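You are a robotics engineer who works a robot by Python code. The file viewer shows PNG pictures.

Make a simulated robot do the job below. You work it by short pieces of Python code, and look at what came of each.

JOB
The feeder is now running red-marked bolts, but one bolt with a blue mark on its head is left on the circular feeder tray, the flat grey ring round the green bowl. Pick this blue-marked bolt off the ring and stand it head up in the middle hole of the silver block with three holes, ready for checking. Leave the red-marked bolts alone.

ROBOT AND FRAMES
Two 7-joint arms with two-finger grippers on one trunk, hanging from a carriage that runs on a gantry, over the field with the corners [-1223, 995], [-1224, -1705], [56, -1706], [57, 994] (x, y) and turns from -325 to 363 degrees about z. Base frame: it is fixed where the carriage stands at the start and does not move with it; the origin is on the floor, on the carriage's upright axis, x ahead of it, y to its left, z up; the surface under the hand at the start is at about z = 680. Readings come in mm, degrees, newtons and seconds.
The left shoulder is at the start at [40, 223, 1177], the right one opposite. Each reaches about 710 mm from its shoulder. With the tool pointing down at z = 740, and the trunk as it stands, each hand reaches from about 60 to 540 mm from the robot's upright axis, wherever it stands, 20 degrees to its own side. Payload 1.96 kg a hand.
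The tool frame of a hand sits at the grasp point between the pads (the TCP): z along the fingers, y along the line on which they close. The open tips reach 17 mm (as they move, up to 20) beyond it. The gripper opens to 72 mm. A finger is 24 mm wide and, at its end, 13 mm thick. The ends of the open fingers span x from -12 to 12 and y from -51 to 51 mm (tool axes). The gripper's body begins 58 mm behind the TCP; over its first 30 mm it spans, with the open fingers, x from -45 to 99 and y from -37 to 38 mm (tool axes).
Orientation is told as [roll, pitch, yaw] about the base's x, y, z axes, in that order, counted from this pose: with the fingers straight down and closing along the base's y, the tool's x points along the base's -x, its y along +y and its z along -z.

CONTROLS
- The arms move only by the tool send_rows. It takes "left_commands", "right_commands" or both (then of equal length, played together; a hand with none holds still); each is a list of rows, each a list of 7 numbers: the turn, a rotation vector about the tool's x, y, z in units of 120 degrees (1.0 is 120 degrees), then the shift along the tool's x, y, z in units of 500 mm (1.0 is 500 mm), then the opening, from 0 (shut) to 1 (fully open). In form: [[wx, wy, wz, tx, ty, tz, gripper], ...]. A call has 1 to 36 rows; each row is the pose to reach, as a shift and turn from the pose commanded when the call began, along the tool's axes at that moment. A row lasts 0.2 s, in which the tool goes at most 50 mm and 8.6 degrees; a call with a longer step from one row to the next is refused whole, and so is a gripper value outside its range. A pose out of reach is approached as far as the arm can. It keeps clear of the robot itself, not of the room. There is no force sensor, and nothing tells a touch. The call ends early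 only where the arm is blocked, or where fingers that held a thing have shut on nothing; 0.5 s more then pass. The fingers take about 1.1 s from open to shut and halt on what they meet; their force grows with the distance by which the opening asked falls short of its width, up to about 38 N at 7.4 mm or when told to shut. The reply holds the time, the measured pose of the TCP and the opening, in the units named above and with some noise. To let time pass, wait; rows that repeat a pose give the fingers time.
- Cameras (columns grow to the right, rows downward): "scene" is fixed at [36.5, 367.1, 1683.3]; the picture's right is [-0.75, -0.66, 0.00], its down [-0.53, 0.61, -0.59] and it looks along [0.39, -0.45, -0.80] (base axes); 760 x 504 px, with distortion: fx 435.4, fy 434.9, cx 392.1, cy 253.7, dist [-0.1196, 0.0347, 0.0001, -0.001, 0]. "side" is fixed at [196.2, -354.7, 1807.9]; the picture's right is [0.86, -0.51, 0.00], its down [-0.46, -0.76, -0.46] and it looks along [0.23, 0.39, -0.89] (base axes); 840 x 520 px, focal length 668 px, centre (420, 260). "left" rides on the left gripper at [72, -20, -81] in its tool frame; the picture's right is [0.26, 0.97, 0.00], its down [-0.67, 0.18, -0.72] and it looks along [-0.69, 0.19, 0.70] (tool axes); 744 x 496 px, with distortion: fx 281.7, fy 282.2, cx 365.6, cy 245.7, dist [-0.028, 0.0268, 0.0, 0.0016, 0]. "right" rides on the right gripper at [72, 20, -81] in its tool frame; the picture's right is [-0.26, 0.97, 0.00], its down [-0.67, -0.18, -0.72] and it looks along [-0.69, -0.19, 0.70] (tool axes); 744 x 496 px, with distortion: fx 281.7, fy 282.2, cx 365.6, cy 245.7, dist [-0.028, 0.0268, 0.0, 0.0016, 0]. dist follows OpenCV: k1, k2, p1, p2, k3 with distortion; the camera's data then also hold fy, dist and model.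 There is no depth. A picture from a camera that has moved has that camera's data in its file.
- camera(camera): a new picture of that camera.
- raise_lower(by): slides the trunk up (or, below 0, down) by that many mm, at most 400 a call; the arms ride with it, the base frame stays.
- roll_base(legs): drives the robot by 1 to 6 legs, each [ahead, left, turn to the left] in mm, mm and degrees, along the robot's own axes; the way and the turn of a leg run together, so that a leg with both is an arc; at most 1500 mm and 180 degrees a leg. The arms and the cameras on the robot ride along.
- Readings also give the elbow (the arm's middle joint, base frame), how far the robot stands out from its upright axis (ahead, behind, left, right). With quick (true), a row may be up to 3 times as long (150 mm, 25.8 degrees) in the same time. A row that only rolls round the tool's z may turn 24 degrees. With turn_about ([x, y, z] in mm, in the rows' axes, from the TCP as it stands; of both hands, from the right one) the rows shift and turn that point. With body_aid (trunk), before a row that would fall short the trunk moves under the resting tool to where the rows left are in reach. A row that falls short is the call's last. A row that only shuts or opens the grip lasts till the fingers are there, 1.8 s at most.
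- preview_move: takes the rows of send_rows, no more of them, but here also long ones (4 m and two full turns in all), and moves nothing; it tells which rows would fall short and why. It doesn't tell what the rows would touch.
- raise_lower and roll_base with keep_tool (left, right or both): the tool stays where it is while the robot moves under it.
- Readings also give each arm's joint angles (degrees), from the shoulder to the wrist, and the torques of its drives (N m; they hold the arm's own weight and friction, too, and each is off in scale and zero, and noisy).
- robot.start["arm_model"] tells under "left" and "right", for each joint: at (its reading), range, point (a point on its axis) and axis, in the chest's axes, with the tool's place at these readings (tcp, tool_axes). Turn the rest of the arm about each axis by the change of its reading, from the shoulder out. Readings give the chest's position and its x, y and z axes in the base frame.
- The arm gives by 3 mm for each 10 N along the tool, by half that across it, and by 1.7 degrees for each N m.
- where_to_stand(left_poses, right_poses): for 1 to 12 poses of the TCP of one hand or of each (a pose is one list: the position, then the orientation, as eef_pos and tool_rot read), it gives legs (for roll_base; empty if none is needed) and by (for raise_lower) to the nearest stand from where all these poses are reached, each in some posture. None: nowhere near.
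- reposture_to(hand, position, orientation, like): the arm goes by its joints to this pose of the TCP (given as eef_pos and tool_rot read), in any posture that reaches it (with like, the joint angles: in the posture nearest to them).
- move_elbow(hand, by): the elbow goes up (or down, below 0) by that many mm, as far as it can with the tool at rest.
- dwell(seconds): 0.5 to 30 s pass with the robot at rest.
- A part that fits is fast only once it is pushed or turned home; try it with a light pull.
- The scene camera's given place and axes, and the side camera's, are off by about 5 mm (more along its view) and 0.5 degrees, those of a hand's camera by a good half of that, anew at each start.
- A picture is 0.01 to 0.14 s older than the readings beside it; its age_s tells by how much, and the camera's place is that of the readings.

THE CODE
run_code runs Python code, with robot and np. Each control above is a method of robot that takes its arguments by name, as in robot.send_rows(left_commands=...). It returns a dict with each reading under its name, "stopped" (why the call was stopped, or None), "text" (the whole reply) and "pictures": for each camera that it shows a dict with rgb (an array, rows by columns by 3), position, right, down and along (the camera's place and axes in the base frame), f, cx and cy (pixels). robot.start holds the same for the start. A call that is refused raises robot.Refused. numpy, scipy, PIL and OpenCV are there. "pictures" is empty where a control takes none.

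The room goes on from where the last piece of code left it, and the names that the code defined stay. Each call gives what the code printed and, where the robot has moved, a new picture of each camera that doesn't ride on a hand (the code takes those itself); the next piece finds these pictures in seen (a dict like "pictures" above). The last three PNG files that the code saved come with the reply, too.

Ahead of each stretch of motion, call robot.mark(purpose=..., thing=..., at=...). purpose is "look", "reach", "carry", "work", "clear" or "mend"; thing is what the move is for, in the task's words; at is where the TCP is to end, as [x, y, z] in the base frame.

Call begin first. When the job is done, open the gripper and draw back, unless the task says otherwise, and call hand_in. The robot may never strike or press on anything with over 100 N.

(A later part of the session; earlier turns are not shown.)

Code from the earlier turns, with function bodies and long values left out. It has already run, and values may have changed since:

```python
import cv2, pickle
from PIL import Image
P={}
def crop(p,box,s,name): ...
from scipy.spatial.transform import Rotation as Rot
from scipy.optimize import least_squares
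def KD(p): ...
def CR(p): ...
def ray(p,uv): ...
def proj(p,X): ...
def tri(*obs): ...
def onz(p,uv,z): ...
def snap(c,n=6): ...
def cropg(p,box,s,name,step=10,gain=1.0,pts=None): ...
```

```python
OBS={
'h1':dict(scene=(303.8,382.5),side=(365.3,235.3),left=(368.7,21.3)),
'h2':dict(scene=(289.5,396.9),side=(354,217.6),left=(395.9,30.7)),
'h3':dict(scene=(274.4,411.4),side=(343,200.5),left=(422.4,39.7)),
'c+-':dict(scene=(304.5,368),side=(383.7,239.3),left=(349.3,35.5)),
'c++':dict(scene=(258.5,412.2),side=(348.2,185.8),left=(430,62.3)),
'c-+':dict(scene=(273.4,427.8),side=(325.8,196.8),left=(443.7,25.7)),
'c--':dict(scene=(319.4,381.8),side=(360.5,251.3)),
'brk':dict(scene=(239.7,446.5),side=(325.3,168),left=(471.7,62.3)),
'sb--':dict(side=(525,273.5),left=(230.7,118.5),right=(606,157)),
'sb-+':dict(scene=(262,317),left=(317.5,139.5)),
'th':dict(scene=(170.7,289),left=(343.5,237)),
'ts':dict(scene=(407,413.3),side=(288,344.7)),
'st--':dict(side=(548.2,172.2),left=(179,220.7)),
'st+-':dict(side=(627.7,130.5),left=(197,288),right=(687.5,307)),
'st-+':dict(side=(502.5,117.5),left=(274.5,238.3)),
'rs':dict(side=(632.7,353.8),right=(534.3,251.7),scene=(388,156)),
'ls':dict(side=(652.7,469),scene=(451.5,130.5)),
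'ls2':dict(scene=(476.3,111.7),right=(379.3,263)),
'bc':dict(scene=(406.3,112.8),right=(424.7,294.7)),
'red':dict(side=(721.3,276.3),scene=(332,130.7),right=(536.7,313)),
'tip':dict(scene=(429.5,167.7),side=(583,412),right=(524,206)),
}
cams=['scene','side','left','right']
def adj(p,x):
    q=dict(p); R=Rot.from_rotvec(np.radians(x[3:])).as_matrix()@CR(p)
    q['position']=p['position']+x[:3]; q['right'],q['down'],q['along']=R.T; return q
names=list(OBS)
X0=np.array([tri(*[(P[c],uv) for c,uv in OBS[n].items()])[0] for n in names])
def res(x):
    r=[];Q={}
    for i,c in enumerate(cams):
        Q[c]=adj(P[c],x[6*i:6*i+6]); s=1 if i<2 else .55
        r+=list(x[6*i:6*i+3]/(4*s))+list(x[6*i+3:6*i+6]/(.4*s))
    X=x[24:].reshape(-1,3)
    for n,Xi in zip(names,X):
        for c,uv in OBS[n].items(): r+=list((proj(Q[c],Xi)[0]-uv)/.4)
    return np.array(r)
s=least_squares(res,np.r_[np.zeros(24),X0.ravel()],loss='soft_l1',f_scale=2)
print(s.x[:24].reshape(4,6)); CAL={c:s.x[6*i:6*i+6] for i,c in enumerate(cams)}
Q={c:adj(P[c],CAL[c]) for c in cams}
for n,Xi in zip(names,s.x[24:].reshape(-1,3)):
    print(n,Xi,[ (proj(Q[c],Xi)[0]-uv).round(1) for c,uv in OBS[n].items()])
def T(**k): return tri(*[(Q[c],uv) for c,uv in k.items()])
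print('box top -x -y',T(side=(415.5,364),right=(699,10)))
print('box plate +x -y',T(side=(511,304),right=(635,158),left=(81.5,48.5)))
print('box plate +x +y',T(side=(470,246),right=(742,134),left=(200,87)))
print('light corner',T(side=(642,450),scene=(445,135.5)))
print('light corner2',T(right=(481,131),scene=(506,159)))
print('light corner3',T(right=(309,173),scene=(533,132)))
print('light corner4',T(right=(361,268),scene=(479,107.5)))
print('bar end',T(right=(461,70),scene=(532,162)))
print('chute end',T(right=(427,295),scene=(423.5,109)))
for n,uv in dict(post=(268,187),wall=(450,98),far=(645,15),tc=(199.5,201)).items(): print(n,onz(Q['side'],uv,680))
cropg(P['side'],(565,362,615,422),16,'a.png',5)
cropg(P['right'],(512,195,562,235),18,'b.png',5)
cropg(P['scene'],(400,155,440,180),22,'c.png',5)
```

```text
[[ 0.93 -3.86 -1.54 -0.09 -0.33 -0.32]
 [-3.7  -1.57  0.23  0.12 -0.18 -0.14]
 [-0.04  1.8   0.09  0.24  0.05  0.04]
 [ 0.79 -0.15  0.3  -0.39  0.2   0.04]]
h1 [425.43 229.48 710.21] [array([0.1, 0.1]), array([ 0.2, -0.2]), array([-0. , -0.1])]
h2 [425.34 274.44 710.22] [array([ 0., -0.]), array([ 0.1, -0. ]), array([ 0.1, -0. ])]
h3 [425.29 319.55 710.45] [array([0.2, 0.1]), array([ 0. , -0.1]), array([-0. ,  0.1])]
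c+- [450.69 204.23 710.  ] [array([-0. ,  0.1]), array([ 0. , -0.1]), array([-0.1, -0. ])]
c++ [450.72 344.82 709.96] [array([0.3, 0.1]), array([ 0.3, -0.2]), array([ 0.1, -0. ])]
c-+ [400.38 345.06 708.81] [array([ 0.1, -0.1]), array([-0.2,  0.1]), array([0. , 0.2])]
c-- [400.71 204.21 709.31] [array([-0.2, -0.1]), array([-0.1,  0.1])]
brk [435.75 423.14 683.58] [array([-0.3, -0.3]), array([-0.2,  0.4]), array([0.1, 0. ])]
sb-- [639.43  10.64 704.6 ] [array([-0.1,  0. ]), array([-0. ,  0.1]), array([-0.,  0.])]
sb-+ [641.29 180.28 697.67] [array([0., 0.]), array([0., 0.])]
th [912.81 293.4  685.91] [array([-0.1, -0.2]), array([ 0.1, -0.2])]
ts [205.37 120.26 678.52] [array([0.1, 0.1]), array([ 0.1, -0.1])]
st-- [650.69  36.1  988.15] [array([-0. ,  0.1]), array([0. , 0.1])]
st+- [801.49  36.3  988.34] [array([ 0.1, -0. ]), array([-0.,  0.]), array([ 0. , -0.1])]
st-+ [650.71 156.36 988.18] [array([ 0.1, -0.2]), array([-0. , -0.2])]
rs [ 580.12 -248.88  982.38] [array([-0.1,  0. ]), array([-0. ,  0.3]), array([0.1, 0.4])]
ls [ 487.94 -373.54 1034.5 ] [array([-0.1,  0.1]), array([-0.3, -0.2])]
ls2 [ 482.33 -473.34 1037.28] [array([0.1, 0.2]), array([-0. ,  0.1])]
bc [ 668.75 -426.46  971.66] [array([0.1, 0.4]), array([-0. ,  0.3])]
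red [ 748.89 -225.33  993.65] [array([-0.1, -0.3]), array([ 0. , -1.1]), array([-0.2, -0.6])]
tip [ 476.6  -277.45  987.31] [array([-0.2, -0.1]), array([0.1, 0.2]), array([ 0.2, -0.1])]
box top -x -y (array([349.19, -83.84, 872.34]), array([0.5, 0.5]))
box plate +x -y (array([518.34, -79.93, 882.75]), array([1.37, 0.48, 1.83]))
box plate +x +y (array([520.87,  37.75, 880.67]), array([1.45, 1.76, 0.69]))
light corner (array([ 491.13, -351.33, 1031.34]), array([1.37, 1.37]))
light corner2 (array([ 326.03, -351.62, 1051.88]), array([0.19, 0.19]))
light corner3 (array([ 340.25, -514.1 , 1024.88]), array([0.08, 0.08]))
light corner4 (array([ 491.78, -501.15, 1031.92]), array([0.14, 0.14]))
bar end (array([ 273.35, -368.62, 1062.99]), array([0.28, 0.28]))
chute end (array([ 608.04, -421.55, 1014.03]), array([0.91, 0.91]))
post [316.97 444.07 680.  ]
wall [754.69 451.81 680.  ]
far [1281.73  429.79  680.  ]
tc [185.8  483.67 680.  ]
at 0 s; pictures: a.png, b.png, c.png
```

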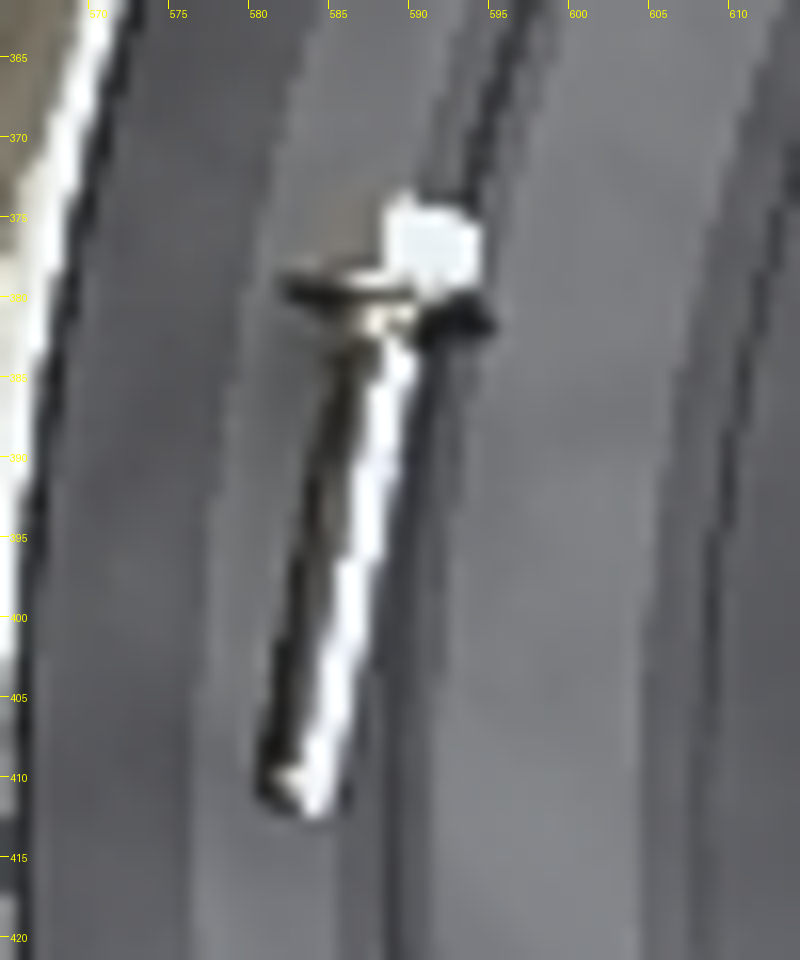

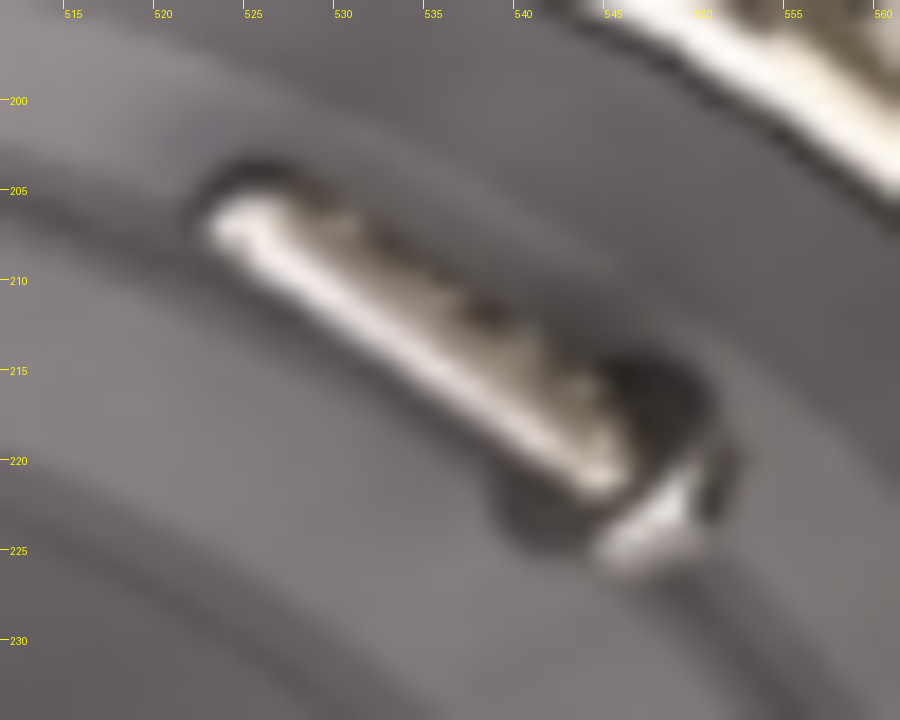

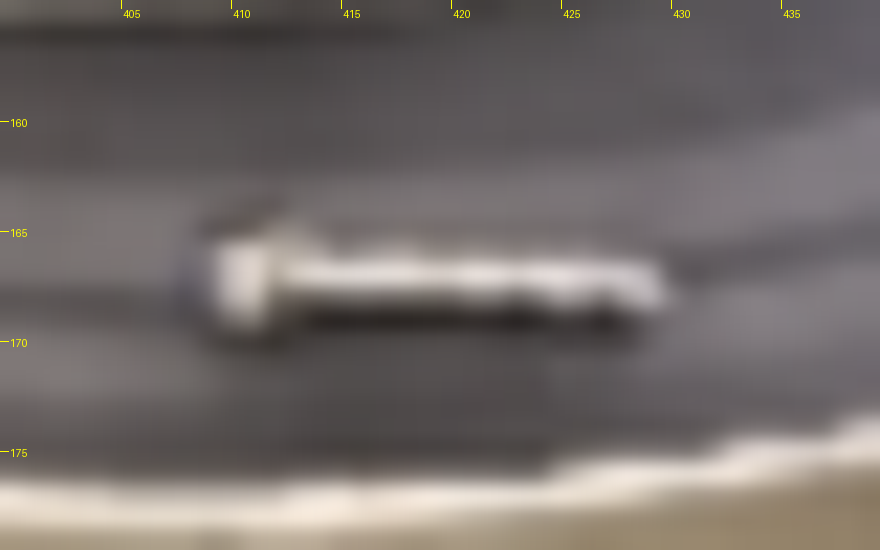

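```python
cropg(P['right'],(215,185,325,325),7,'a.png',10,1.6)
cropg(P['side'],(255,0,395,100),7,'b.png',10,1.4)
cropg(P['scene'],(440,0,700,260),4,'c.png',20,1.6)
print('flange',T(side=(588.8,380.6),right=(545,219.7),scene=(412,167.3)))
print('tip',T(side=(583,411.6),right=(525,206.4),scene=(429,168.2)))
print('top',T(side=(589.8,374),scene=(408.7,167.2)))
```

```text
flange (array([ 506.04, -249.1 ,  990.25]), array([0.27, 0.3 , 0.05]))
tip (array([ 477.02, -276.48,  986.93]), array([0.25, 0.79, 0.84]))
top (array([ 511.74, -243.33,  991.49]), array([0.39, 0.39]))
at 0 s; pictures: a.png, b.png, c.png
```

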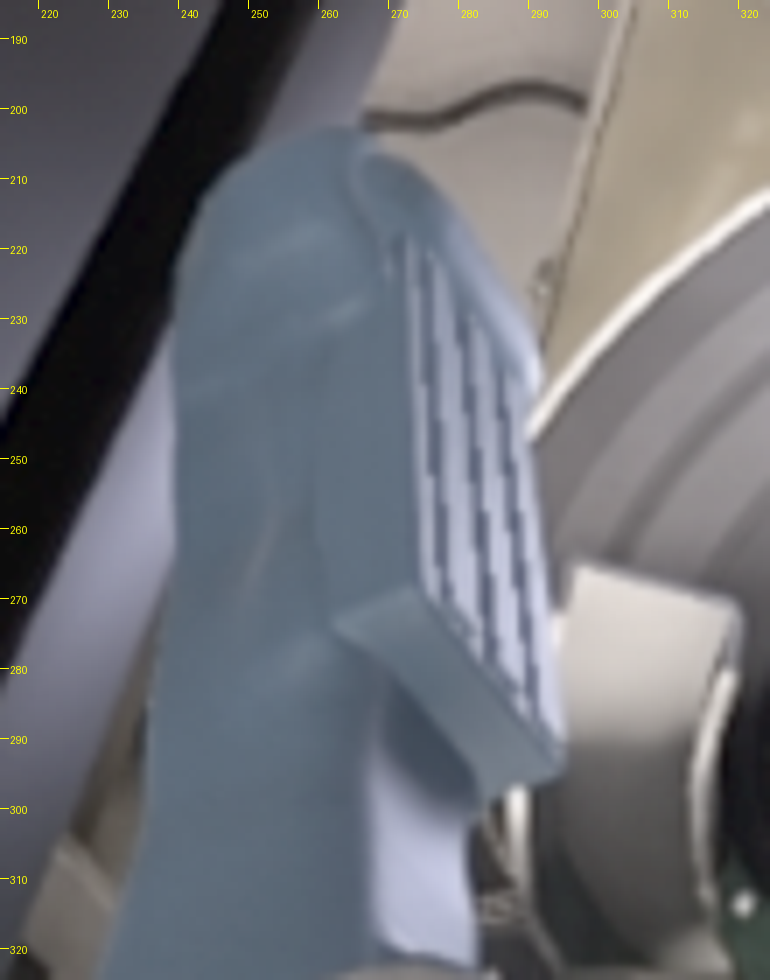

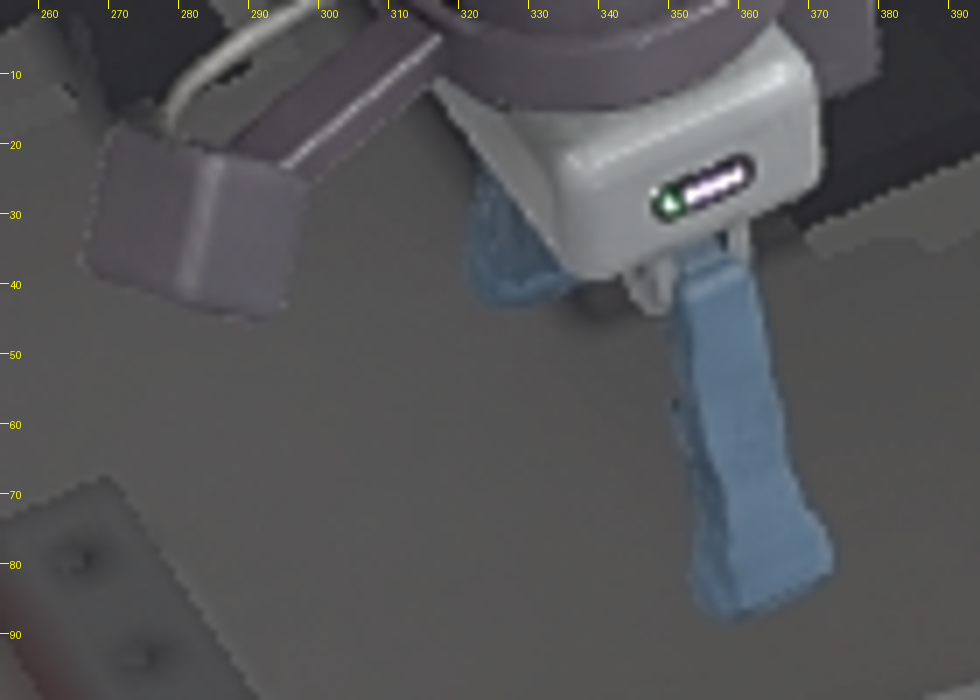

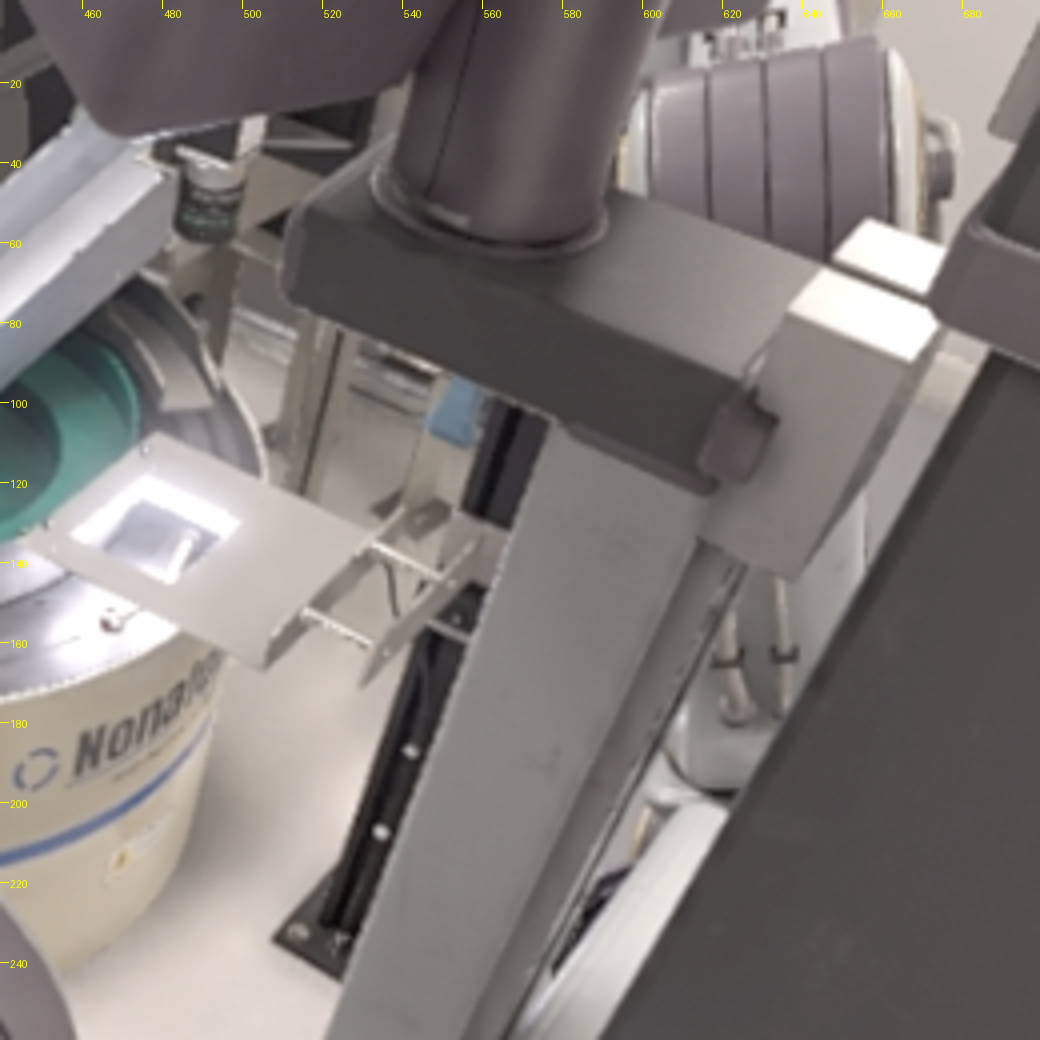

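```python
R0=np.diag([-1.,1,-1])
def rpy2R(r): return Rot.from_euler('xyz',r,degrees=True).as_matrix()@R0
def R2rpy(R): return Rot.from_matrix(R@R0.T).as_euler('xyz',degrees=True)
S=robot.start
r=robot.camera(camera='right'); print(r.keys()); print(r['text'])
pr=np.array(S['right_eef_pos']);Rr=rpy2R(S['right_tool_rot'])
def intool(p,pos,R):
    q=dict(p); q['position']=R.T@(p['position']-pos)
    for k in['right','down','along']: q[k]=R.T@p[k]
    return q
ct=intool(Q['right'],pr,Rr); print({k:ct[k] for k in['position','right','down','along']})
for uv in [(274,268),(295,293),(272,219),(289,247),(292,238),(268,207),(275,210),(265,203),(291,232)]:
    o,d=ray(ct,uv); print(uv,o+d*(-36-o[1])/d[1])
print('lens bottom',T(scene=(491,55),side=(712,497)))
print('col screw',T(scene=(514,232.5),right=(341,47.7)))
for z in (1250,1300,1350,1400):
    print(z,[onz(Q['side'],uv,z) for uv in[(702,485),(780,433),(716,465),(770,482),(808,518)]])
# ring outline
for uv in [(564,400),(568,360),(590,315),(630,277),(690,249),(750,243),(800,252)]: print('rim',onz(Q['side'],uv,985))
for uv in [(631,410),(640,360),(690,310)]: print('in',onz(Q['side'],uv,985))
for uv in [(350,164),(380,175),(400,177),(430,175),(460,168)]: print('rim s',onz(Q['scene'],uv,985))
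for uv in [(520,184),(555,198),(580,223),(588,250)]: print('rim r',onz(Q['right'],uv,985))
cropg(P['side'],(670,410,840,520),6,'a.png',10)
```

```text
dict_keys(['stopped', 'text', 'taken', 'pictures'])
taken
{'position': array([ 69.86,  19.45, -82.48]), 'right': array([-0.26,  0.97,  0.01]), 'down': array([-0.68, -0.18, -0.72]), 'along': array([-0.69, -0.19,  0.7 ])}
(274, 268) [ -0.15 -36.   -14.44]
(295, 293) [-18.19 -36.   -13.68]
(272, 219) [  9.79 -36.     2.79]
(289, 247) [ -5.76 -36.     1.85]
(292, 238) [ -6.15 -36.     7.83]
(268, 207) [ 14.14 -36.     5.08]
(275, 210) [  9.95 -36.     8.29]
(265, 203) [ 16.35 -36.     4.83]
(291, 232) [ -4.27 -36.     9.82]
lens bottom (array([ 438.95, -411.8 , 1230.86]), array([1.4, 1.4]))
col screw (array([ 297.97, -489.18,  694.19]), array([0.14, 0.14]))
1250 [array([ 431.6 , -398.64, 1250.  ]), array([ 515.37, -400.54, 1250.  ]), array([ 451.97, -392.68, 1250.  ]), array([ 480.06, -424.96, 1250.  ]), array([ 486.1, -460.2, 1250. ])]
1300 [array([ 410.18, -394.84, 1300.  ]), array([ 486.45, -396.57, 1300.  ]), array([ 428.72, -389.41, 1300.  ]), array([ 454.3 , -418.81, 1300.  ]), array([ 459.8 , -450.89, 1300.  ])]
1350 [array([ 388.76, -391.05, 1350.  ]), array([ 457.52, -392.61, 1350.  ]), array([ 405.48, -386.15, 1350.  ]), array([ 428.54, -412.65, 1350.  ]), array([ 433.49, -441.58, 1350.  ])]
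1400 [array([ 367.34, -387.25, 1400.  ]), array([ 428.6 , -388.64, 1400.  ]), array([ 382.23, -382.89, 1400.  ]), array([ 402.78, -406.5 , 1400.  ]), array([ 407.19, -432.27, 1400.  ])]
rim [ 466.26 -252.6   985.  ]
rim [ 502.05 -213.    985.  ]
rim [ 564.85 -177.6   985.  ]
rim [ 646.47 -160.87  985.  ]
rim [ 746.45 -169.86  985.  ]
rim [ 825.43 -205.9   985.  ]
rim [ 875.28 -252.43  985.  ]
in [ 530.21 -305.59  985.  ]
in [ 581.67 -260.64  985.  ]
in [ 684.04 -240.48  985.  ]
rim s [ 629.21 -167.16  985.  ]
rim s [ 549.33 -184.88  985.  ]
rim s [ 509.7 -209.9  985. ]
rim s [ 461.22 -260.57  985.  ]
rim s [ 422.27 -326.37  985.  ]
rim r [ 441.67 -285.52  985.  ]
rim r [ 475.32 -240.08  985.  ]
rim r [ 529.89 -198.52  985.  ]
rim r [ 592.65 -172.78  985.  ]
at 0 s; pictures: a.png
```

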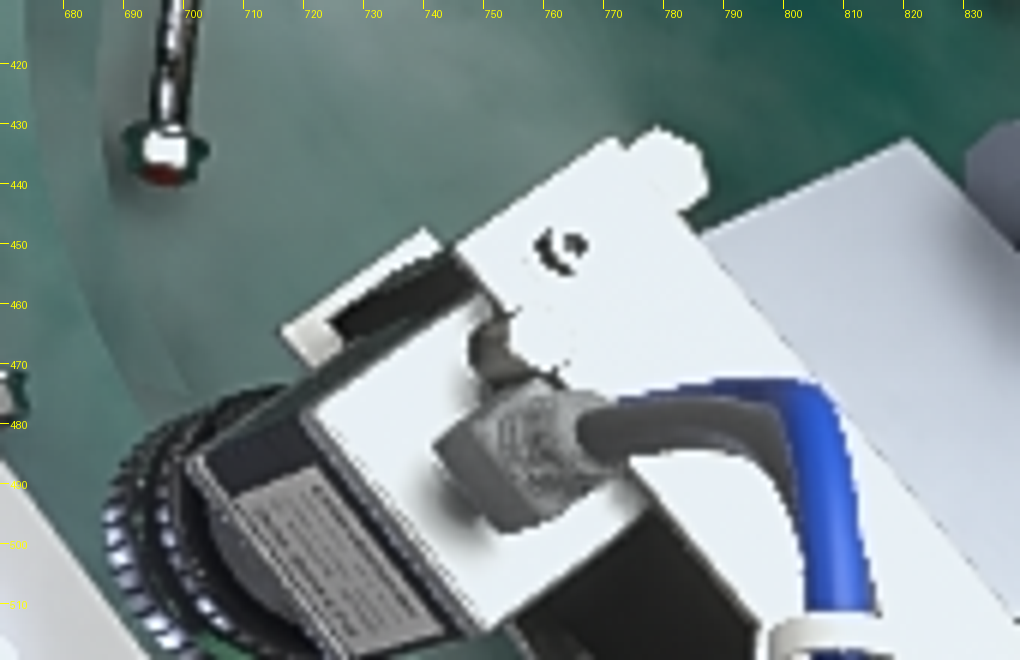

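```python
AM=S['arm_model']
def fk(h,q,base=(0,0,0),cz=1177.5):
    m=AM[h]; R=np.eye(3); t=np.zeros(3); pts=[];axs=[]
    for i in range(7):
        p=np.array(m['point'][i]);a=np.array(m['axis'][i]);a=a/np.linalg.norm(a)
        pts.append(R@p+t);axs.append(R@a)
        Ri=cv2.Rodrigues(a*np.radians(q[i]-m['at'][i]))[0]
        t=t+R@(p-Ri@p);R=R@Ri
    tcp=R@np.array(m['tcp'])+t; Rt=R@np.array(m['tool_axes']).T
    B=cv2.Rodrigues(np.array([0,0,np.radians(base[2])]))[0];b=np.array([base[0],base[1],cz])
    return B@tcp+b,B@Rt,np.array(pts)@B.T+b,np.array(axs)@B.T
def ik(h,pos,R,q0,base=(0,0,0),cz=1177.5,fix=None):
    lo,hi=np.array(AM[h]['range']).T.copy(); lo[6]=-300;hi[6]=300
    def f(q):
        p,Rt,_,_=fk(h,q,base,cz)
        r=np.r_[p-pos,200*cv2.Rodrigues(R.T@Rt)[0].ravel(),.001*(q-q0)]
        if fix is not None: r=np.r_[r,.05*(q[fix[0]]-fix[1])]
        return r
    s=least_squares(f,np.clip(q0,lo+.1,hi-.1),bounds=(lo,hi),max_nfev=60); return s.x,np.linalg.norm(s.fun[:6])
def toolR(az,tilt):
    # fingers point toward azimuth az, tilt from straight down; camera (tool x) on the back/upper side
    a=np.radians(az);t=np.radians(tilt);hz=np.array([np.cos(a),np.sin(a),0]);up=np.array([0,0,1.])
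    z=hz*np.sin(t)-up*np.cos(t);x=-hz*np.cos(t)-up*np.sin(t)
    return np.array([x,np.cross(z,x),z]).T
def toolR2(az,tilt):
    return toolR(az,tilt)@np.diag([-1.,-1,1])
# pick: fingers point toward the bolt's tip (az 223.5)
u=np.array([29.0,27.4,3.8]);u/=np.linalg.norm(u)
for nm,F in(('cam head side',toolR),('cam tip side',toolR2)):
    Rp=F(223.5,20); print(nm,R2rpy(Rp),'bolt up in tool',Rp.T@u)
for nm,F in(('toolR',toolR),('toolR2',toolR2)):
    print(nm,'up in tool',F(50,64).T@[0,0,1])
for base in[(0,0,0),(40,0,0),(40,100,0)]:
  for j3 in(0,-30,-60):
    q,e=ik('right',np.array([499,-255,1003]),toolR(223.5,20),np.array([120,0,j3,50,0,-70,130.]),base,fix=(2,j3));print('pick',base,q,round(e,1),fk('right',q,base)[2][3])
for base in[(0,100,0),(40,100,0),(30,60,10)]:
 for cz in(1100,1020):
  for az in(30,50,70):
   for j2 in(-18,5):
    q,e=ik('right',np.array([418,264,738]),toolR2(az,64),np.array([70,-10,-50,70,0,0,150.]),base,cz,fix=(1,j2));print('place',base,cz,az,q.round(),round(e,1),fk('right',q,base,cz)[2][[3,5]].round().tolist())
```

```text
cam head side [   0.   -20.  -136.5] bolt up in tool [ 0.9   0.   -0.43]
cam tip side [ 0.  20.  43.5] bolt up in tool [-0.9  -0.   -0.43]
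toolR up in tool [-0.9   0.   -0.44]
toolR2 up in tool [ 0.9   0.   -0.44]
pick (0, 0, 0) [109.43  -7.84  -2.63  42.85  43.02 -79.71 100.74] 0.0 [ 292.86 -188.47 1237.31]
pick (0, 0, 0) [109.42  -3.42 -22.49  40.99 -46.15 -80.39 174.2 ] 0.0 [ 294.46 -217.74 1240.06]
pick (0, 0, 0) [109.38  -3.4  -22.52  40.89 -46.37 -80.4  174.4 ] 0.1 [ 294.51 -217.89 1239.87]
pick (40, 0, 0) [124.56  -5.72  -0.07  71.28  24.17 -66.98 119.55] 0.0 [ 309.28 -196.82 1301.79]
pick (40, 0, 0) [120.09 -13.57 -29.86  67.24 -43.18 -65.48 166.29] 0.0 [ 314.04 -174.98 1285.36]
pick (40, 0, 0) [108.33 -10.97 -48.9   45.53 -84.   -57.94 200.04] 0.0 [ 332.37 -193.6  1241.91]
pick (40, 100, 0) [119.71   6.09  -0.11  62.36  44.38 -64.13  92.27] 0.0 [ 318.79 -150.47 1281.87]
pick (40, 100, 0) [120.21  -2.38 -29.89  67.4  -23.38 -65.71 140.44] 0.0 [ 317.61 -125.69 1288.04]
pick (40, 100, 0) [106.65   2.32 -52.22  40.44 -80.59 -59.63 187.41] 0.0 [ 333.5  -155.15 1235.57]
place (0, 100, 0) 1100 30 [ 67. -18.  48.  62.  -3.  51. 118.] 0.0 [[256.0, -23.0, 989.0], [283.0, 186.0, 814.0]]
place (0, 100, 0) 1100 30 [ 53. -11.  65.  61. -19.  47.  83.] 0.0 [[235.0, -50.0, 940.0], [283.0, 186.0, 814.0]]
place (0, 100, 0) 1100 50 [ 75. -16.  34.  64. -17.  32. 116.] 0.0 [[271.0, -36.0, 1013.0], [318.0, 145.0, 814.0]]
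place (0, 100, 0) 1100 50 [ 72. -14.  39.  64. -17.  31. 111.] 0.0 [[271.0, -45.0, 1004.0], [318.0, 145.0, 814.0]]
place (0, 100, 0) 1100 70 [ 74. -15.  27.  53. -29.   8. 112.] 0.0 [[272.0, -43.0, 1008.0], [365.0, 118.0, 814.0]]
place (0, 100, 0) 1100 70 [61. -2. 65. 57. -8. -2. 76.] 0.0 [[262.0, -87.0, 965.0], [365.0, 118.0, 814.0]]
place (0, 100, 0) 1020 30 [ 87. -18.  53.  79.  21.  55. 143.] 0.0 [[279.0, -21.0, 990.0], [283.0, 186.0, 814.0]]
place (0, 100, 0) 1020 30 [ 70.  -7.  68.  80.   1.  59. 102.] 0.0 [[277.0, -66.0, 923.0], [283.0, 186.0, 814.0]]
place (0, 100, 0) 1020 50 [ 95. -17.  36.  83.  -9.  38. 131.] 0.0 [[286.0, -33.0, 1021.0], [318.0, 145.0, 814.0]]
place (0, 100, 0) 1020 50 [ 89. -10.  45.  83.  -7.  37. 118.] 0.0 [[293.0, -59.0, 996.0], [318.0, 145.0, 814.0]]
place (0, 100, 0) 1020 70 [ 95. -15.  26.  74. -29.  15. 121.] 0.0 [[289.0, -42.0, 1016.0], [365.0, 118.0, 814.0]]
place (0, 100, 0) 1020 70 [ 87.  -5.  44.  76. -17.  10. 103.] 0.0 [[297.0, -82.0, 986.0], [365.0, 118.0, 814.0]]
place (40, 100, 0) 1100 30 [ 68. -18.  46.  71.  -2.  60. 121.] 0.0 [[297.0, -22.0, 993.0], [283.0, 186.0, 814.0]]
place (40, 100, 0) 1100 30 [ 47.  -8.  67.  68. -31.  51.  68.] 0.1 [[257.0, -59.0, 918.0], [283.0, 186.0, 814.0]]
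place (40, 100, 0) 1100 50 [ 76. -16.  34.  74. -18.  41. 115.] 0.0 [[313.0, -35.0, 1018.0], [318.0, 145.0, 814.0]]
place (40, 100, 0) 1100 50 [ 62.  -4.  55.  74. -19.  35.  85.] 0.0 [[301.0, -81.0, 965.0], [318.0, 145.0, 814.0]]
place (40, 100, 0) 1100 70 [ 79. -18.  21.  66. -32.  19. 113.] 0.0 [[316.0, -34.0, 1027.0], [365.0, 118.0, 814.0]]
place (40, 100, 0) 1100 70 [ 65.  -1.  56.  69. -14.   8.  80.] 0.0 [[309.0, -96.0, 975.0], [365.0, 118.0, 814.0]]
place (40, 100, 0) 1020 30 [ 84. -17.  57.  86.  26.  63. 144.] 0.0 [[319.0, -23.0, 981.0], [283.0, 186.0, 814.0]]
place (40, 100, 0) 1020 30 [ 61.  -4.  70.  87. -18.  65.  78.] 0.1 [[300.0, -76.0, 885.0], [283.0, 186.0, 814.0]]
place (40, 100, 0) 1020 50 [ 97. -17.  38.  91.  -7.  46. 131.] 0.0 [[324.0, -28.0, 1027.0], [318.0, 145.0, 814.0]]
place (40, 100, 0) 1020 50 [ 84.  -6.  51.  91.  -8.  44. 108.] 0.0 [[334.0, -75.0, 978.0], [318.0, 145.0, 814.0]]
place (40, 100, 0) 1020 70 [ 97. -16.  28.  85. -29.  23. 117.] 0.0 [[329.0, -41.0, 1027.0], [365.0, 118.0, 814.0]]
place (40, 100, 0) 1020 70 [ 88.  -3.  45.  86. -17.  18. 100.] 0.0 [[338.0, -88.0, 991.0], [365.0, 118.0, 814.0]]
place (30, 60, 10) 1100 30 [ 70. -19.  47.  66.  13.  61. 138.] 0.0 [[306.0, -11.0, 1002.0], [283.0, 186.0, 814.0]]
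place (30, 60, 10) 1100 30 [ 58. -10.  59.  66. -16.  61.  97.] 0.0 [[299.0, -47.0, 955.0], [283.0, 186.0, 814.0]]
place (30, 60, 10) 1100 50 [ 79. -16.  32.  72. -11.  46. 127.] 0.0 [[326.0, -26.0, 1028.0], [318.0, 145.0, 814.0]]
place (30, 60, 10) 1100 50 [ 70.  -7.  45.  72. -16.  43. 105.] 0.0 [[329.0, -60.0, 994.0], [318.0, 145.0, 814.0]]
place (30, 60, 10) 1100 70 [ 81. -16.  19.  67. -30.  26. 120.] 0.0 [[331.0, -32.0, 1033.0], [365.0, 118.0, 814.0]]
place (30, 60, 10) 1100 70 [ 74.  -6.  37.  68. -25.  19. 103.] 0.0 [[339.0, -67.0, 1009.0], [365.0, 118.0, 814.0]]
place (30, 60, 10) 1020 30 [ 87. -20.  55.  80.  42.  60. 164.] 0.0 [[320.0, -1.0, 992.0], [283.0, 186.0, 814.0]]
place (30, 60, 10) 1020 30 [ 87. -20.  56.  80.  42.  61. 163.] 0.0 [[321.0, -3.0, 990.0], [283.0, 186.0, 814.0]]
place (30, 60, 10) 1020 50 [ 98. -16.  38.  90.   2.  49. 143.] 0.0 [[335.0, -21.0, 1032.0], [318.0, 145.0, 814.0]]
place (30, 60, 10) 1020 50 [ 88.  -6.  49.  90.  -2.  49. 120.] 0.0 [[352.0, -62.0, 991.0], [318.0, 145.0, 814.0]]
place (30, 60, 10) 1020 70 [100. -17.  22.  85. -28.  31. 128.] 0.0 [[337.0, -26.0, 1039.0], [365.0, 118.0, 814.0]]
place (30, 60, 10) 1020 70 [ 87.   2.  47.  86. -15.  23. 101.] 0.0 [[361.0, -95.0, 985.0], [365.0, 118.0, 814.0]]
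at 0 s; pictures: none, as the robot has not moved
```

```python
ps=[robot.camera(camera='right')['pictures']['right'] for i in range(6)]
for p in ps: print(p['position'],(p['along']*100))
TH=17
Rp=toolR(223.5,TH);Rq=toolR2(50,67)
print(robot.where_to_stand(right_poses=[list(np.r_[[499,-255,1006],R2rpy(Rp)]),list(np.r_[[522,-233,1110],R2rpy(Rp)]),list(np.r_[[416,263,736],R2rpy(Rq)]),list(np.r_[[416,263,790],R2rpy(Rq)])])['text'])
# rim: brightest ridge along radial lines, in 3 cameras
from scipy.ndimage import map_coordinates
def ridge(c,angs,R0_,z,cen=(668,-427),w=10):
    g=Q[c]['rgb'].mean(2);out=[]
    for a in np.radians(angs):
        rs=np.linspace(R0_-w,R0_+w,81);X=np.c_[cen[0]+rs*np.cos(a),cen[1]+rs*np.sin(a),rs*0+z];uv=proj(Q[c],X)
        v=map_coordinates(g,[uv[:,1],uv[:,0]],order=1); wgt=np.clip(v-(v.max()-25),0,None)
        out.append((c,(uv*wgt[:,None]).sum(0)/wgt.sum()))
    return out
ob=ridge('side',range(60,150,5),268,985)+ridge('scene',range(70,155,5),268,985)+ridge('right',range(85,148,5),268,985)
s=least_squares(lambda x:[np.linalg.norm(onz(Q[c],uv,x[3])[:2]-x[:2])-x[2] for c,uv in ob],[668,-427,268,985],loss='soft_l1');print(s.x,s.fun.std())
for base,cz in[((45,105,0),1108),((45,105,0),1178)]:
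  for pos,R,q0 in[([522,-233,1110],Rp,[120,0,-15,60,0,-70,120]),([499,-255,1006],Rp,[120,0,-15,60,0,-70,120]),([416,263,736],Rq,[76,-14,34,74,-18,41,115])]:
    q,e=ik('right',np.array(pos),R,np.array(q0,float),base,cz);print(cz,q.round(),round(e,1),fk('right',q,base,cz)[2][[3,4,5]].round().tolist())
```

```text
[ 205.9 -415.4 1280.2] [ 69.08 -18.75 -69.83]
[ 205.9 -415.4 1280.2] [ 69.08 -18.75 -69.83]
[ 205.9 -415.4 1280.2] [ 69.08 -18.75 -69.83]
[ 205.9 -415.4 1280.2] [ 69.08 -18.75 -69.83]
[ 205.9 -415.4 1280.2] [ 69.08 -18.75 -69.83]
[ 205.9 -415.4 1280.2] [ 69.08 -18.75 -69.83]
legs: [[53.3, 0.1, 0.0], [0.0, 0.0, 30.0]]
by: -100.0
[ 671.43 -427.97  269.45  981.95] 0.3411688671565206
1108 [133.  -0. -20.  49.   6. -95. 115.] 0.0 [[294.0, -127.0, 1266.0], [494.0, -174.0, 1279.0], [559.0, -198.0, 1275.0]]
1108 [133.   1. -20.  71.   2. -72. 119.] 0.0 [[294.0, -131.0, 1266.0], [478.0, -195.0, 1201.0], [536.0, -220.0, 1171.0]]
1108 [ 71. -14.  33.  72. -27.  42. 106.] 0.0 [[312.0, -39.0, 1004.0], [320.0, 80.0, 836.0], [314.0, 141.0, 804.0]]
1178 [131.  -0. -18.  60.   4. -82. 120.] 0.0 [[299.0, -126.0, 1329.0], [496.0, -175.0, 1295.0], [559.0, -198.0, 1275.0]]
1178 [125.   2. -18.  73.   2. -63. 122.] 0.0 [[312.0, -136.0, 1307.0], [484.0, -197.0, 1211.0], [536.0, -220.0, 1171.0]]
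1178 [ 54. -20.  22.  44. -28.  33. 114.] 0.0 [[264.0, -18.0, 1015.0], [310.0, 82.0, 841.0], [314.0, 141.0, 804.0]]
at 0 s; pictures: scene, side
```

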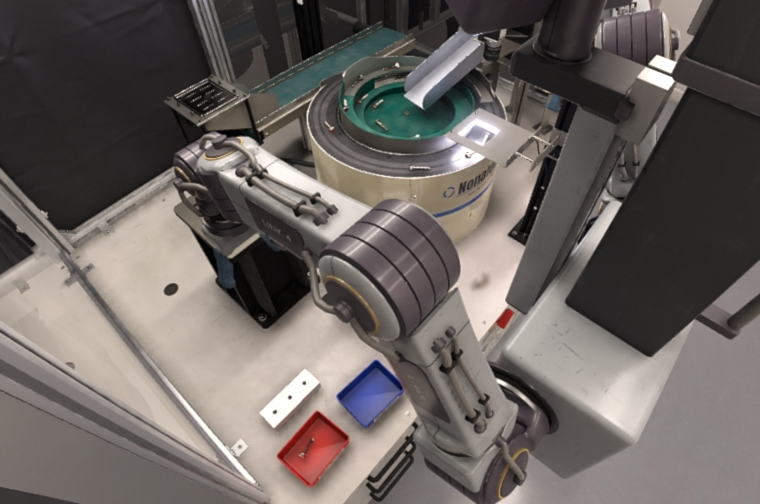

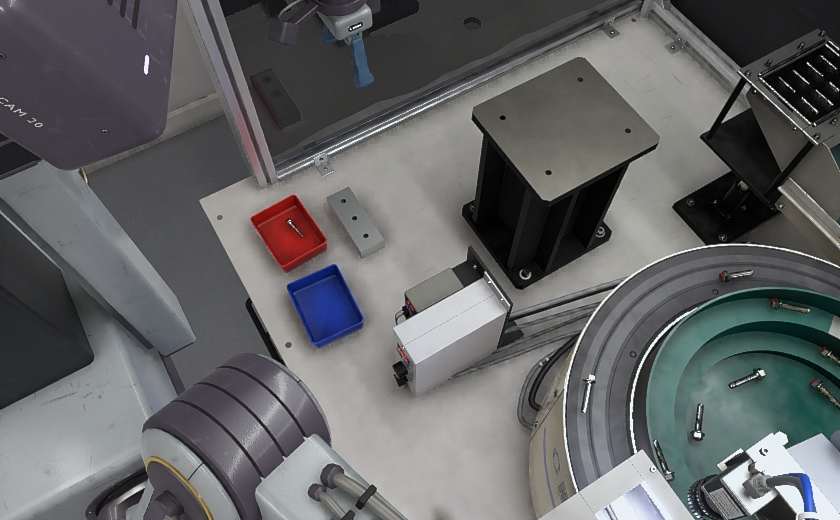

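```python
print('red +x-y',T(side=(326.5,241),scene=(317,411)))
print('red +x+y',T(side=(294.5,195),scene=(277,455.5)))
print('red -x-y',T(side=(284,266),scene=(349.5,439)))
print('blue +x+y',T(side=(335,264.5),scene=(337,397)))
print('blue +x-y',T(side=(363.5,318),scene=(376,360)))
print('grey box',T(side=(452,268),left=(200,42.5)))
for uv in[(405,293),(393,328),(415.5,364),(395,315)]: print(onz(Q['side'],uv,872),onz(Q['side'],uv,830))
for az in (30,38,45,55):
  for cz in(1108,1078):
   for j2 in (-20,-10):
    Rq=toolR2(az,63);pos=np.array([425.3,274.4,726])-15*Rq[:,2]
    q,e=ik('right',pos,Rq,np.array([76,-14,34,74,-18,41,115.]),(45,110,0),cz,fix=(1,j2));pts=fk('right',q,(45,110,0),cz)[2]
    seg=np.r_[np.linspace(pts[3],pts[4],20),np.linspace(pts[4],pts[5],5)]
    def bd(lo,hi): return np.linalg.norm(np.maximum(0,np.maximum(np.array(lo)-seg,seg-np.array(hi))),axis=1).min()
    print(az,cz,q.round(),round(e,1),'box',round(bd([345,-85,680],[520,-15,875])),round(bd([385,-15,680],[520,40,875])),'body',[(pos+Rq@[-45,y,-58]).round().tolist() for y in(-38,38)])
```

```text
red +x-y (array([355.74, 255.53, 710.32]), array([0.82, 0.82]))
red +x+y (array([349.92, 379.1 , 710.28]), array([0.12, 0.12]))
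red -x-y (array([262.72, 251.6 , 703.95]), array([3.06, 3.06]))
blue +x+y (array([345.7 , 203.28, 709.89]), array([1.68, 1.68]))
blue +x-y (array([338.04,  80.37, 715.77]), array([2.55, 2.55]))
grey box (array([484.67,  31.  , 848.34]), array([1.57, 1.57]))
[394.07  22.26 872.  ] [403.11  39.24 830.  ]
[349.54 -18.24 872.  ] [356.58  -3.07 830.  ]
[349.72 -83.89 872.  ] [356.78 -71.67 830.  ]
[362.61  -1.53 872.  ] [370.25  14.38 830.  ]
30 1108 [ 66. -17.  45.  71.  -5.  60. 119.] 0.0 box 98 102 body [[332.0, 265.0, 719.0], [370.0, 199.0, 719.0]]
30 1108 [ 58. -12.  52.  70. -18.  58.  96.] 0.0 box 80 101 body [[332.0, 265.0, 719.0], [370.0, 199.0, 719.0]]
30 1078 [ 70. -14.  51.  79.  -2.  63. 116.] 0.0 box 82 91 body [[332.0, 265.0, 719.0], [370.0, 199.0, 719.0]]
30 1078 [ 69. -14.  51.  79.  -2.  63. 116.] 0.0 box 81 91 body [[332.0, 265.0, 719.0], [370.0, 199.0, 719.0]]
38 1108 [ 69. -15.  41.  73. -12.  53. 114.] 0.0 box 87 89 body [[335.0, 252.0, 719.0], [381.0, 192.0, 719.0]]
38 1108 [ 69. -15.  41.  73. -12.  53. 114.] 0.0 box 87 89 body [[335.0, 252.0, 719.0], [381.0, 192.0, 719.0]]
38 1078 [ 77. -15.  43.  81.  -5.  56. 121.] 0.0 box 87 85 body [[335.0, 252.0, 719.0], [381.0, 192.0, 719.0]]
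38 1078 [ 74. -13.  46.  81.  -8.  56. 114.] 0.0 box 76 81 body [[335.0, 252.0, 719.0], [381.0, 192.0, 719.0]]
45 1108 [ 73. -15.  36.  74. -16.  46. 114.] 0.0 box 81 77 body [[338.0, 241.0, 719.0], [392.0, 187.0, 719.0]]
45 1108 [ 70. -12.  40.  74. -18.  45. 107.] 0.0 box 72 75 body [[338.0, 241.0, 719.0], [392.0, 187.0, 719.0]]
45 1078 [ 81. -16.  36.  82. -11.  50. 122.] 0.0 box 86 75 body [[338.0, 241.0, 719.0], [392.0, 187.0, 719.0]]
45 1078 [ 77. -12.  41.  82. -13.  48. 111.] 0.0 box 70 70 body [[338.0, 241.0, 719.0], [392.0, 187.0, 719.0]]
55 1108 [ 76. -15.  29.  73. -23.  36. 112.] 0.0 box 69 57 body [[345.0, 226.0, 719.0], [407.0, 183.0, 719.0]]
55 1108 [ 74. -13.  33.  73. -23.  35. 108.] 0.0 box 63 56 body [[345.0, 226.0, 719.0], [407.0, 183.0, 719.0]]
55 1078 [ 84. -16.  30.  81. -21.  39. 117.] 0.0 box 72 54 body [[345.0, 226.0, 719.0], [407.0, 183.0, 719.0]]
55 1078 [ 81. -13.  33.  81. -21.  38. 112.] 0.0 box 64 52 body [[345.0, 226.0, 719.0], [407.0, 183.0, 719.0]]
at 0 s; pictures: none, as the robot has not moved
```

```python
robot.mark(purpose='reach',thing='blue-marked bolt',at=[499,-255,1006])
r=robot.roll_base(legs=[[45,110,0]]);print(r['text'])
if not r['stopped']:
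    r=robot.raise_lower(by=-70);print(r['text'])
last=r
P1=snap('right');cropg(P1,(0,0,744,496),2,'a.png',50,1.3)
```

```text
clock: 1.5
left_eef_pos: [476.7, 328.0, 1183.3]
left_tool_rot: [-0.1, 0.1, 0.0]
left_finger_gap: 71.8
left_joint angles: [157.9, -0.1, 0.3, 84.6, 0.0, -73.3, 0.2]
left_joint torques: [16.64, 0.05, 0.91, -5.01, 0.19, -0.23, -0.14]
left_elbow: [207.7, 329.8, 1408.3]
right_eef_pos: [321.1, -327.9, 1196.3]
right_tool_rot: [0.0, 0.1, 0.1]
right_finger_gap: 71.7
right_joint angles: [157.6, -3.8, -70.8, 98.1, -62.7, -64.7, -9.0]
right_joint torques: [6.88, -4.68, -1.51, -5.23, -0.02, 0.08, -0.05]
right_elbow: [193.2, -122.0, 1415.2]
trunk travel left (down, up): [-500.0, 340.0]
robot x, y, heading: [44.1, 107.2, 0.0]
stands out: [479.0, 94.0, 274.0, 487.0]
chest position: [42.7, 106.9, 1176.9]
chest axes: [[1.0, 0.0019, 0.0001], [-0.0019, 1.0, 0.0002], [-0.0001, -0.0002, 1.0]]
clock: 2.9
left_eef_pos: [477.5, 328.5, 1112.6]
left_tool_rot: [-0.1, 0.1, 0.0]
left_finger_gap: 71.8
left_joint angles: [157.8, 0.0, 0.4, 84.6, 0.4, -73.2, 0.0]
left_joint torques: [16.06, -0.11, 1.14, -4.69, 0.12, -0.15, -0.11]
left_elbow: [208.7, 328.9, 1339.5]
right_eef_pos: [321.5, -326.9, 1128.3]
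right_tool_rot: [0.0, 0.1, 0.1]
right_finger_gap: 71.7
right_joint angles: [157.6, -3.8, -70.8, 98.1, -62.6, -64.6, -9.0]
right_joint torques: [6.55, -4.57, -1.81, -5.58, -0.03, 0.11, -0.11]
right_elbow: [193.6, -123.7, 1347.1]
trunk travel left (down, up): [-430.0, 410.0]
robot x, y, heading: [44.3, 107.7, 0.0]
stands out: [479.0, 94.0, 274.0, 487.0]
chest position: [44.6, 107.3, 1107.4]
chest axes: [[1.0, 0.0019, 0.0001], [-0.0019, 1.0, 0.0], [-0.0001, 0.0, 1.0]]
at 3 s; pictures: scene, side, a.png
```

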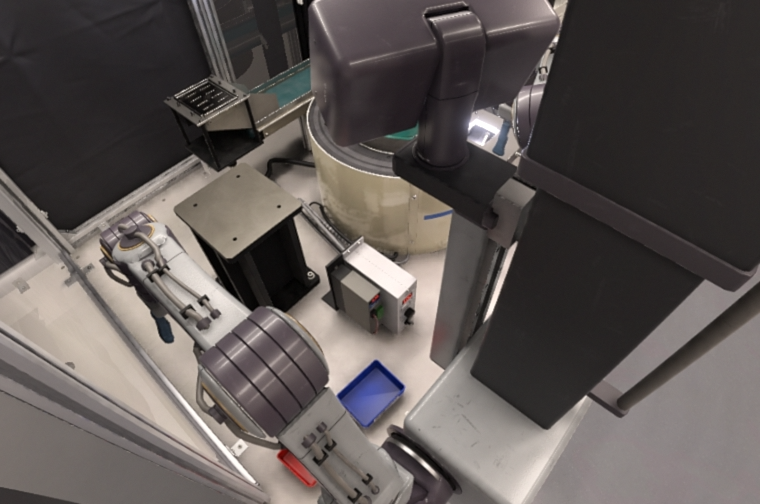

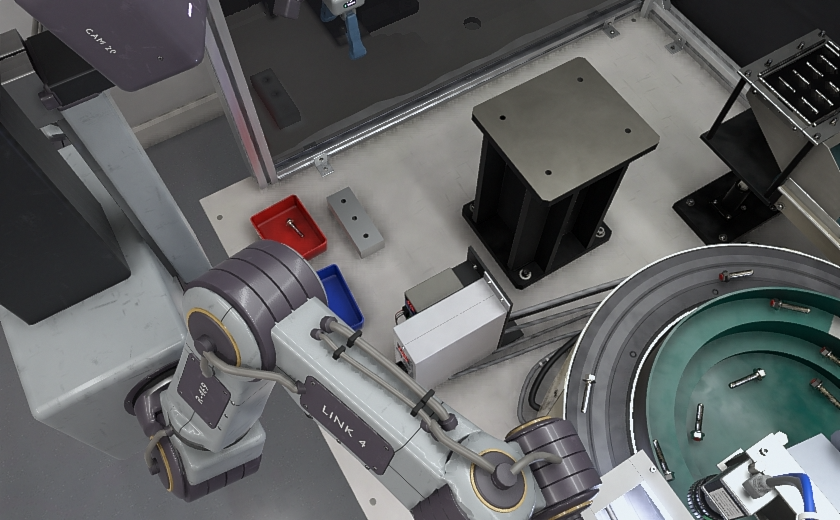

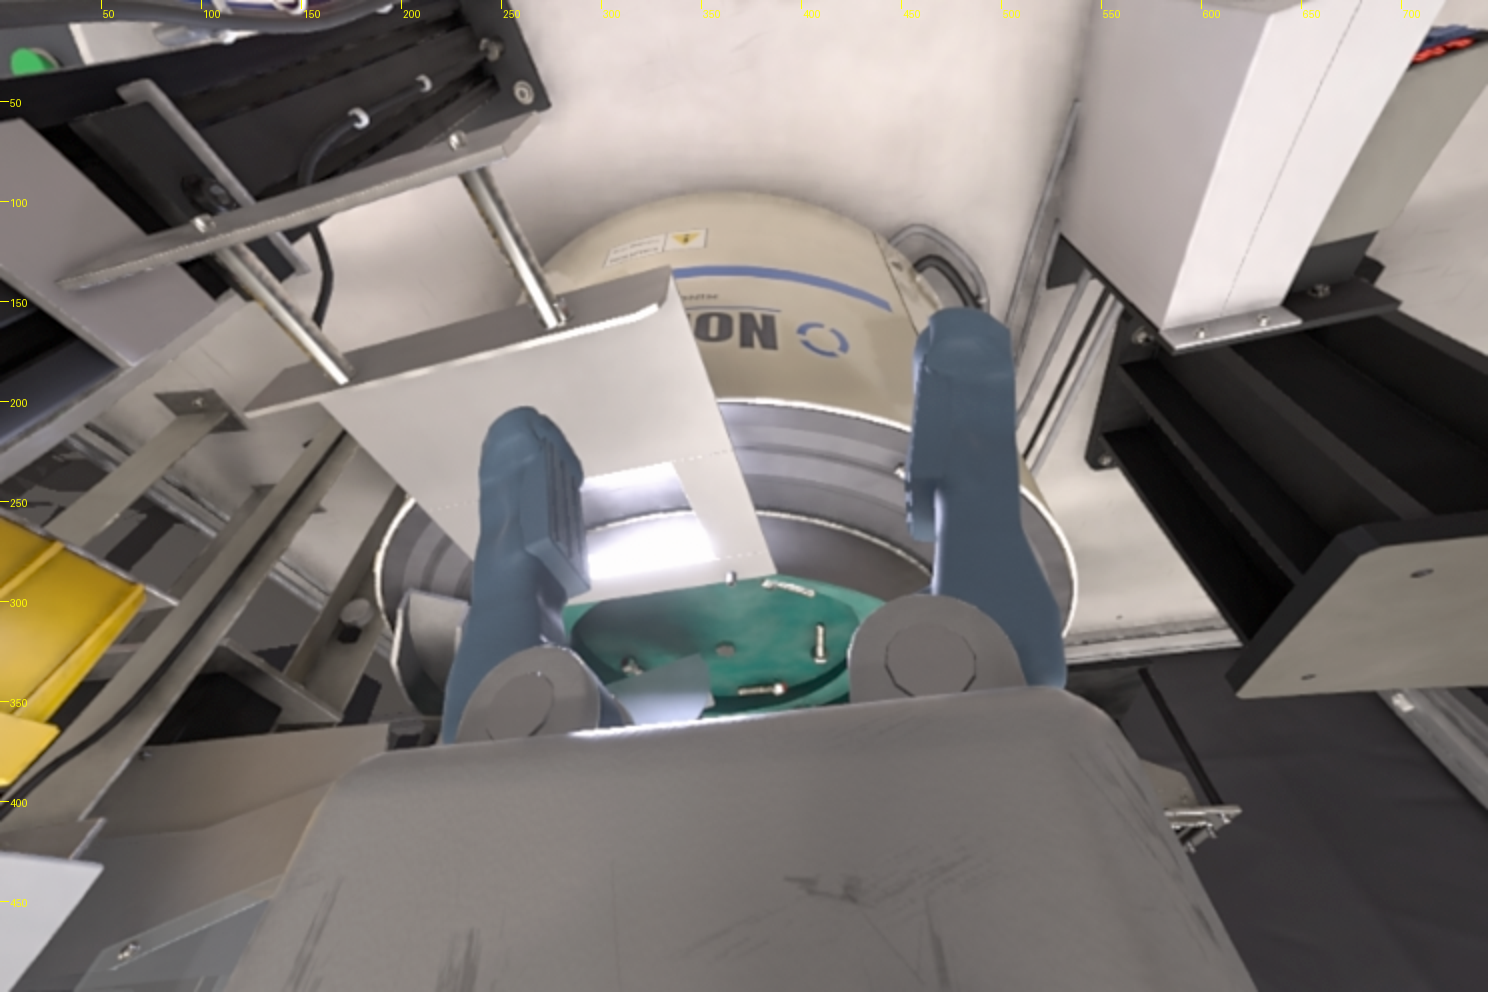

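```python
from scipy.spatial.transform import Slerp
def pose(r,h='right'): return np.array(r[h+'_eef_pos'],float),rpy2R(r[h+'_tool_rot'])
cmd=[np.array([321.3,-327.2,1127.6]),pose(last)[1]]
def mkrows(wps):
    p0,R0_=cmd
    return [[float(v) for v in np.r_[np.degrees(Rot.from_matrix(R0_.T@R).as_rotvec())/120,R0_.T@(p-p0)/500,g]] for p,R,g in wps]
def steps(wps):
    L=[(cmd[0],cmd[1])]+[(w[0],w[1]) for w in wps]
    return max(np.linalg.norm(b[0]-a[0]) for a,b in zip(L,L[1:])),max(np.degrees(Rot.from_matrix(a[1].T@b[1]).magnitude()) for a,b in zip(L,L[1:]))
LOG=[]
def go(wps):
    global last
    r=robot.send_rows(right_commands=mkrows(wps)); last=r
    if r['stopped']: print('STOPPED',r['stopped']); cmd[:]=pose(r)
    else: cmd[:]=[np.array(wps[-1][0]),np.array(wps[-1][1])]
    LOG.append((cmd[0].copy(),cmd[1].copy(),r))
    print('cmd',cmd[0],R2rpy(cmd[1]))
    print('\n'.join(l for l in r['text'].split('\n') if not l.startswith('left')))
    return r
def ease(n,a=.2):
    t=(np.arange(n)+.5)/n; v=np.minimum(1,np.minimum(t,1-t)/a); s=np.cumsum(v); return s/s[-1]
def line(p,R,g,n,a=.3):
    sl=Slerp([0,1],Rot.from_matrix([cmd[1],R]))
    return [(cmd[0]+(np.array(p)-cmd[0])*s,sl(min(s,1)).as_matrix(),g) for s in ease(n,a)]
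def bez(Ps,s):
    Ps=[np.array(p,float) for p in Ps]
    while len(Ps)>1: Ps=[a+(b-a)*s for a,b in zip(Ps,Ps[1:])]
    return Ps[0]
TH=21;Rp=toolR(223.6,TH)
F=np.array([505.5,-249.6,990.2])
G=F-Rp@[16.5,0,11];H=G-75*Rp[:,2];print(G,H)
wps=[]
for s_ in ease(22,.18):
    wps.append((bez([cmd[0],[370,-240,1128],[500,-225,1115],H],s_),toolR(360.1-(360.1-223.6)*s_,TH*s_**2),1 if s_<.45 else max(22/72,1-(s_-.45)/.35*50/72)))
print(steps(wps));print(robot.preview_move(right_commands=mkrows(wps))['text'])
```

```text
[ 497.2  -257.5  1006.38] [ 516.66 -238.97 1076.4 ]
(np.float64(15.938262133609998), np.float64(7.8265781212364685))
every row is in reach
at 3 s; pictures: scene, side
```

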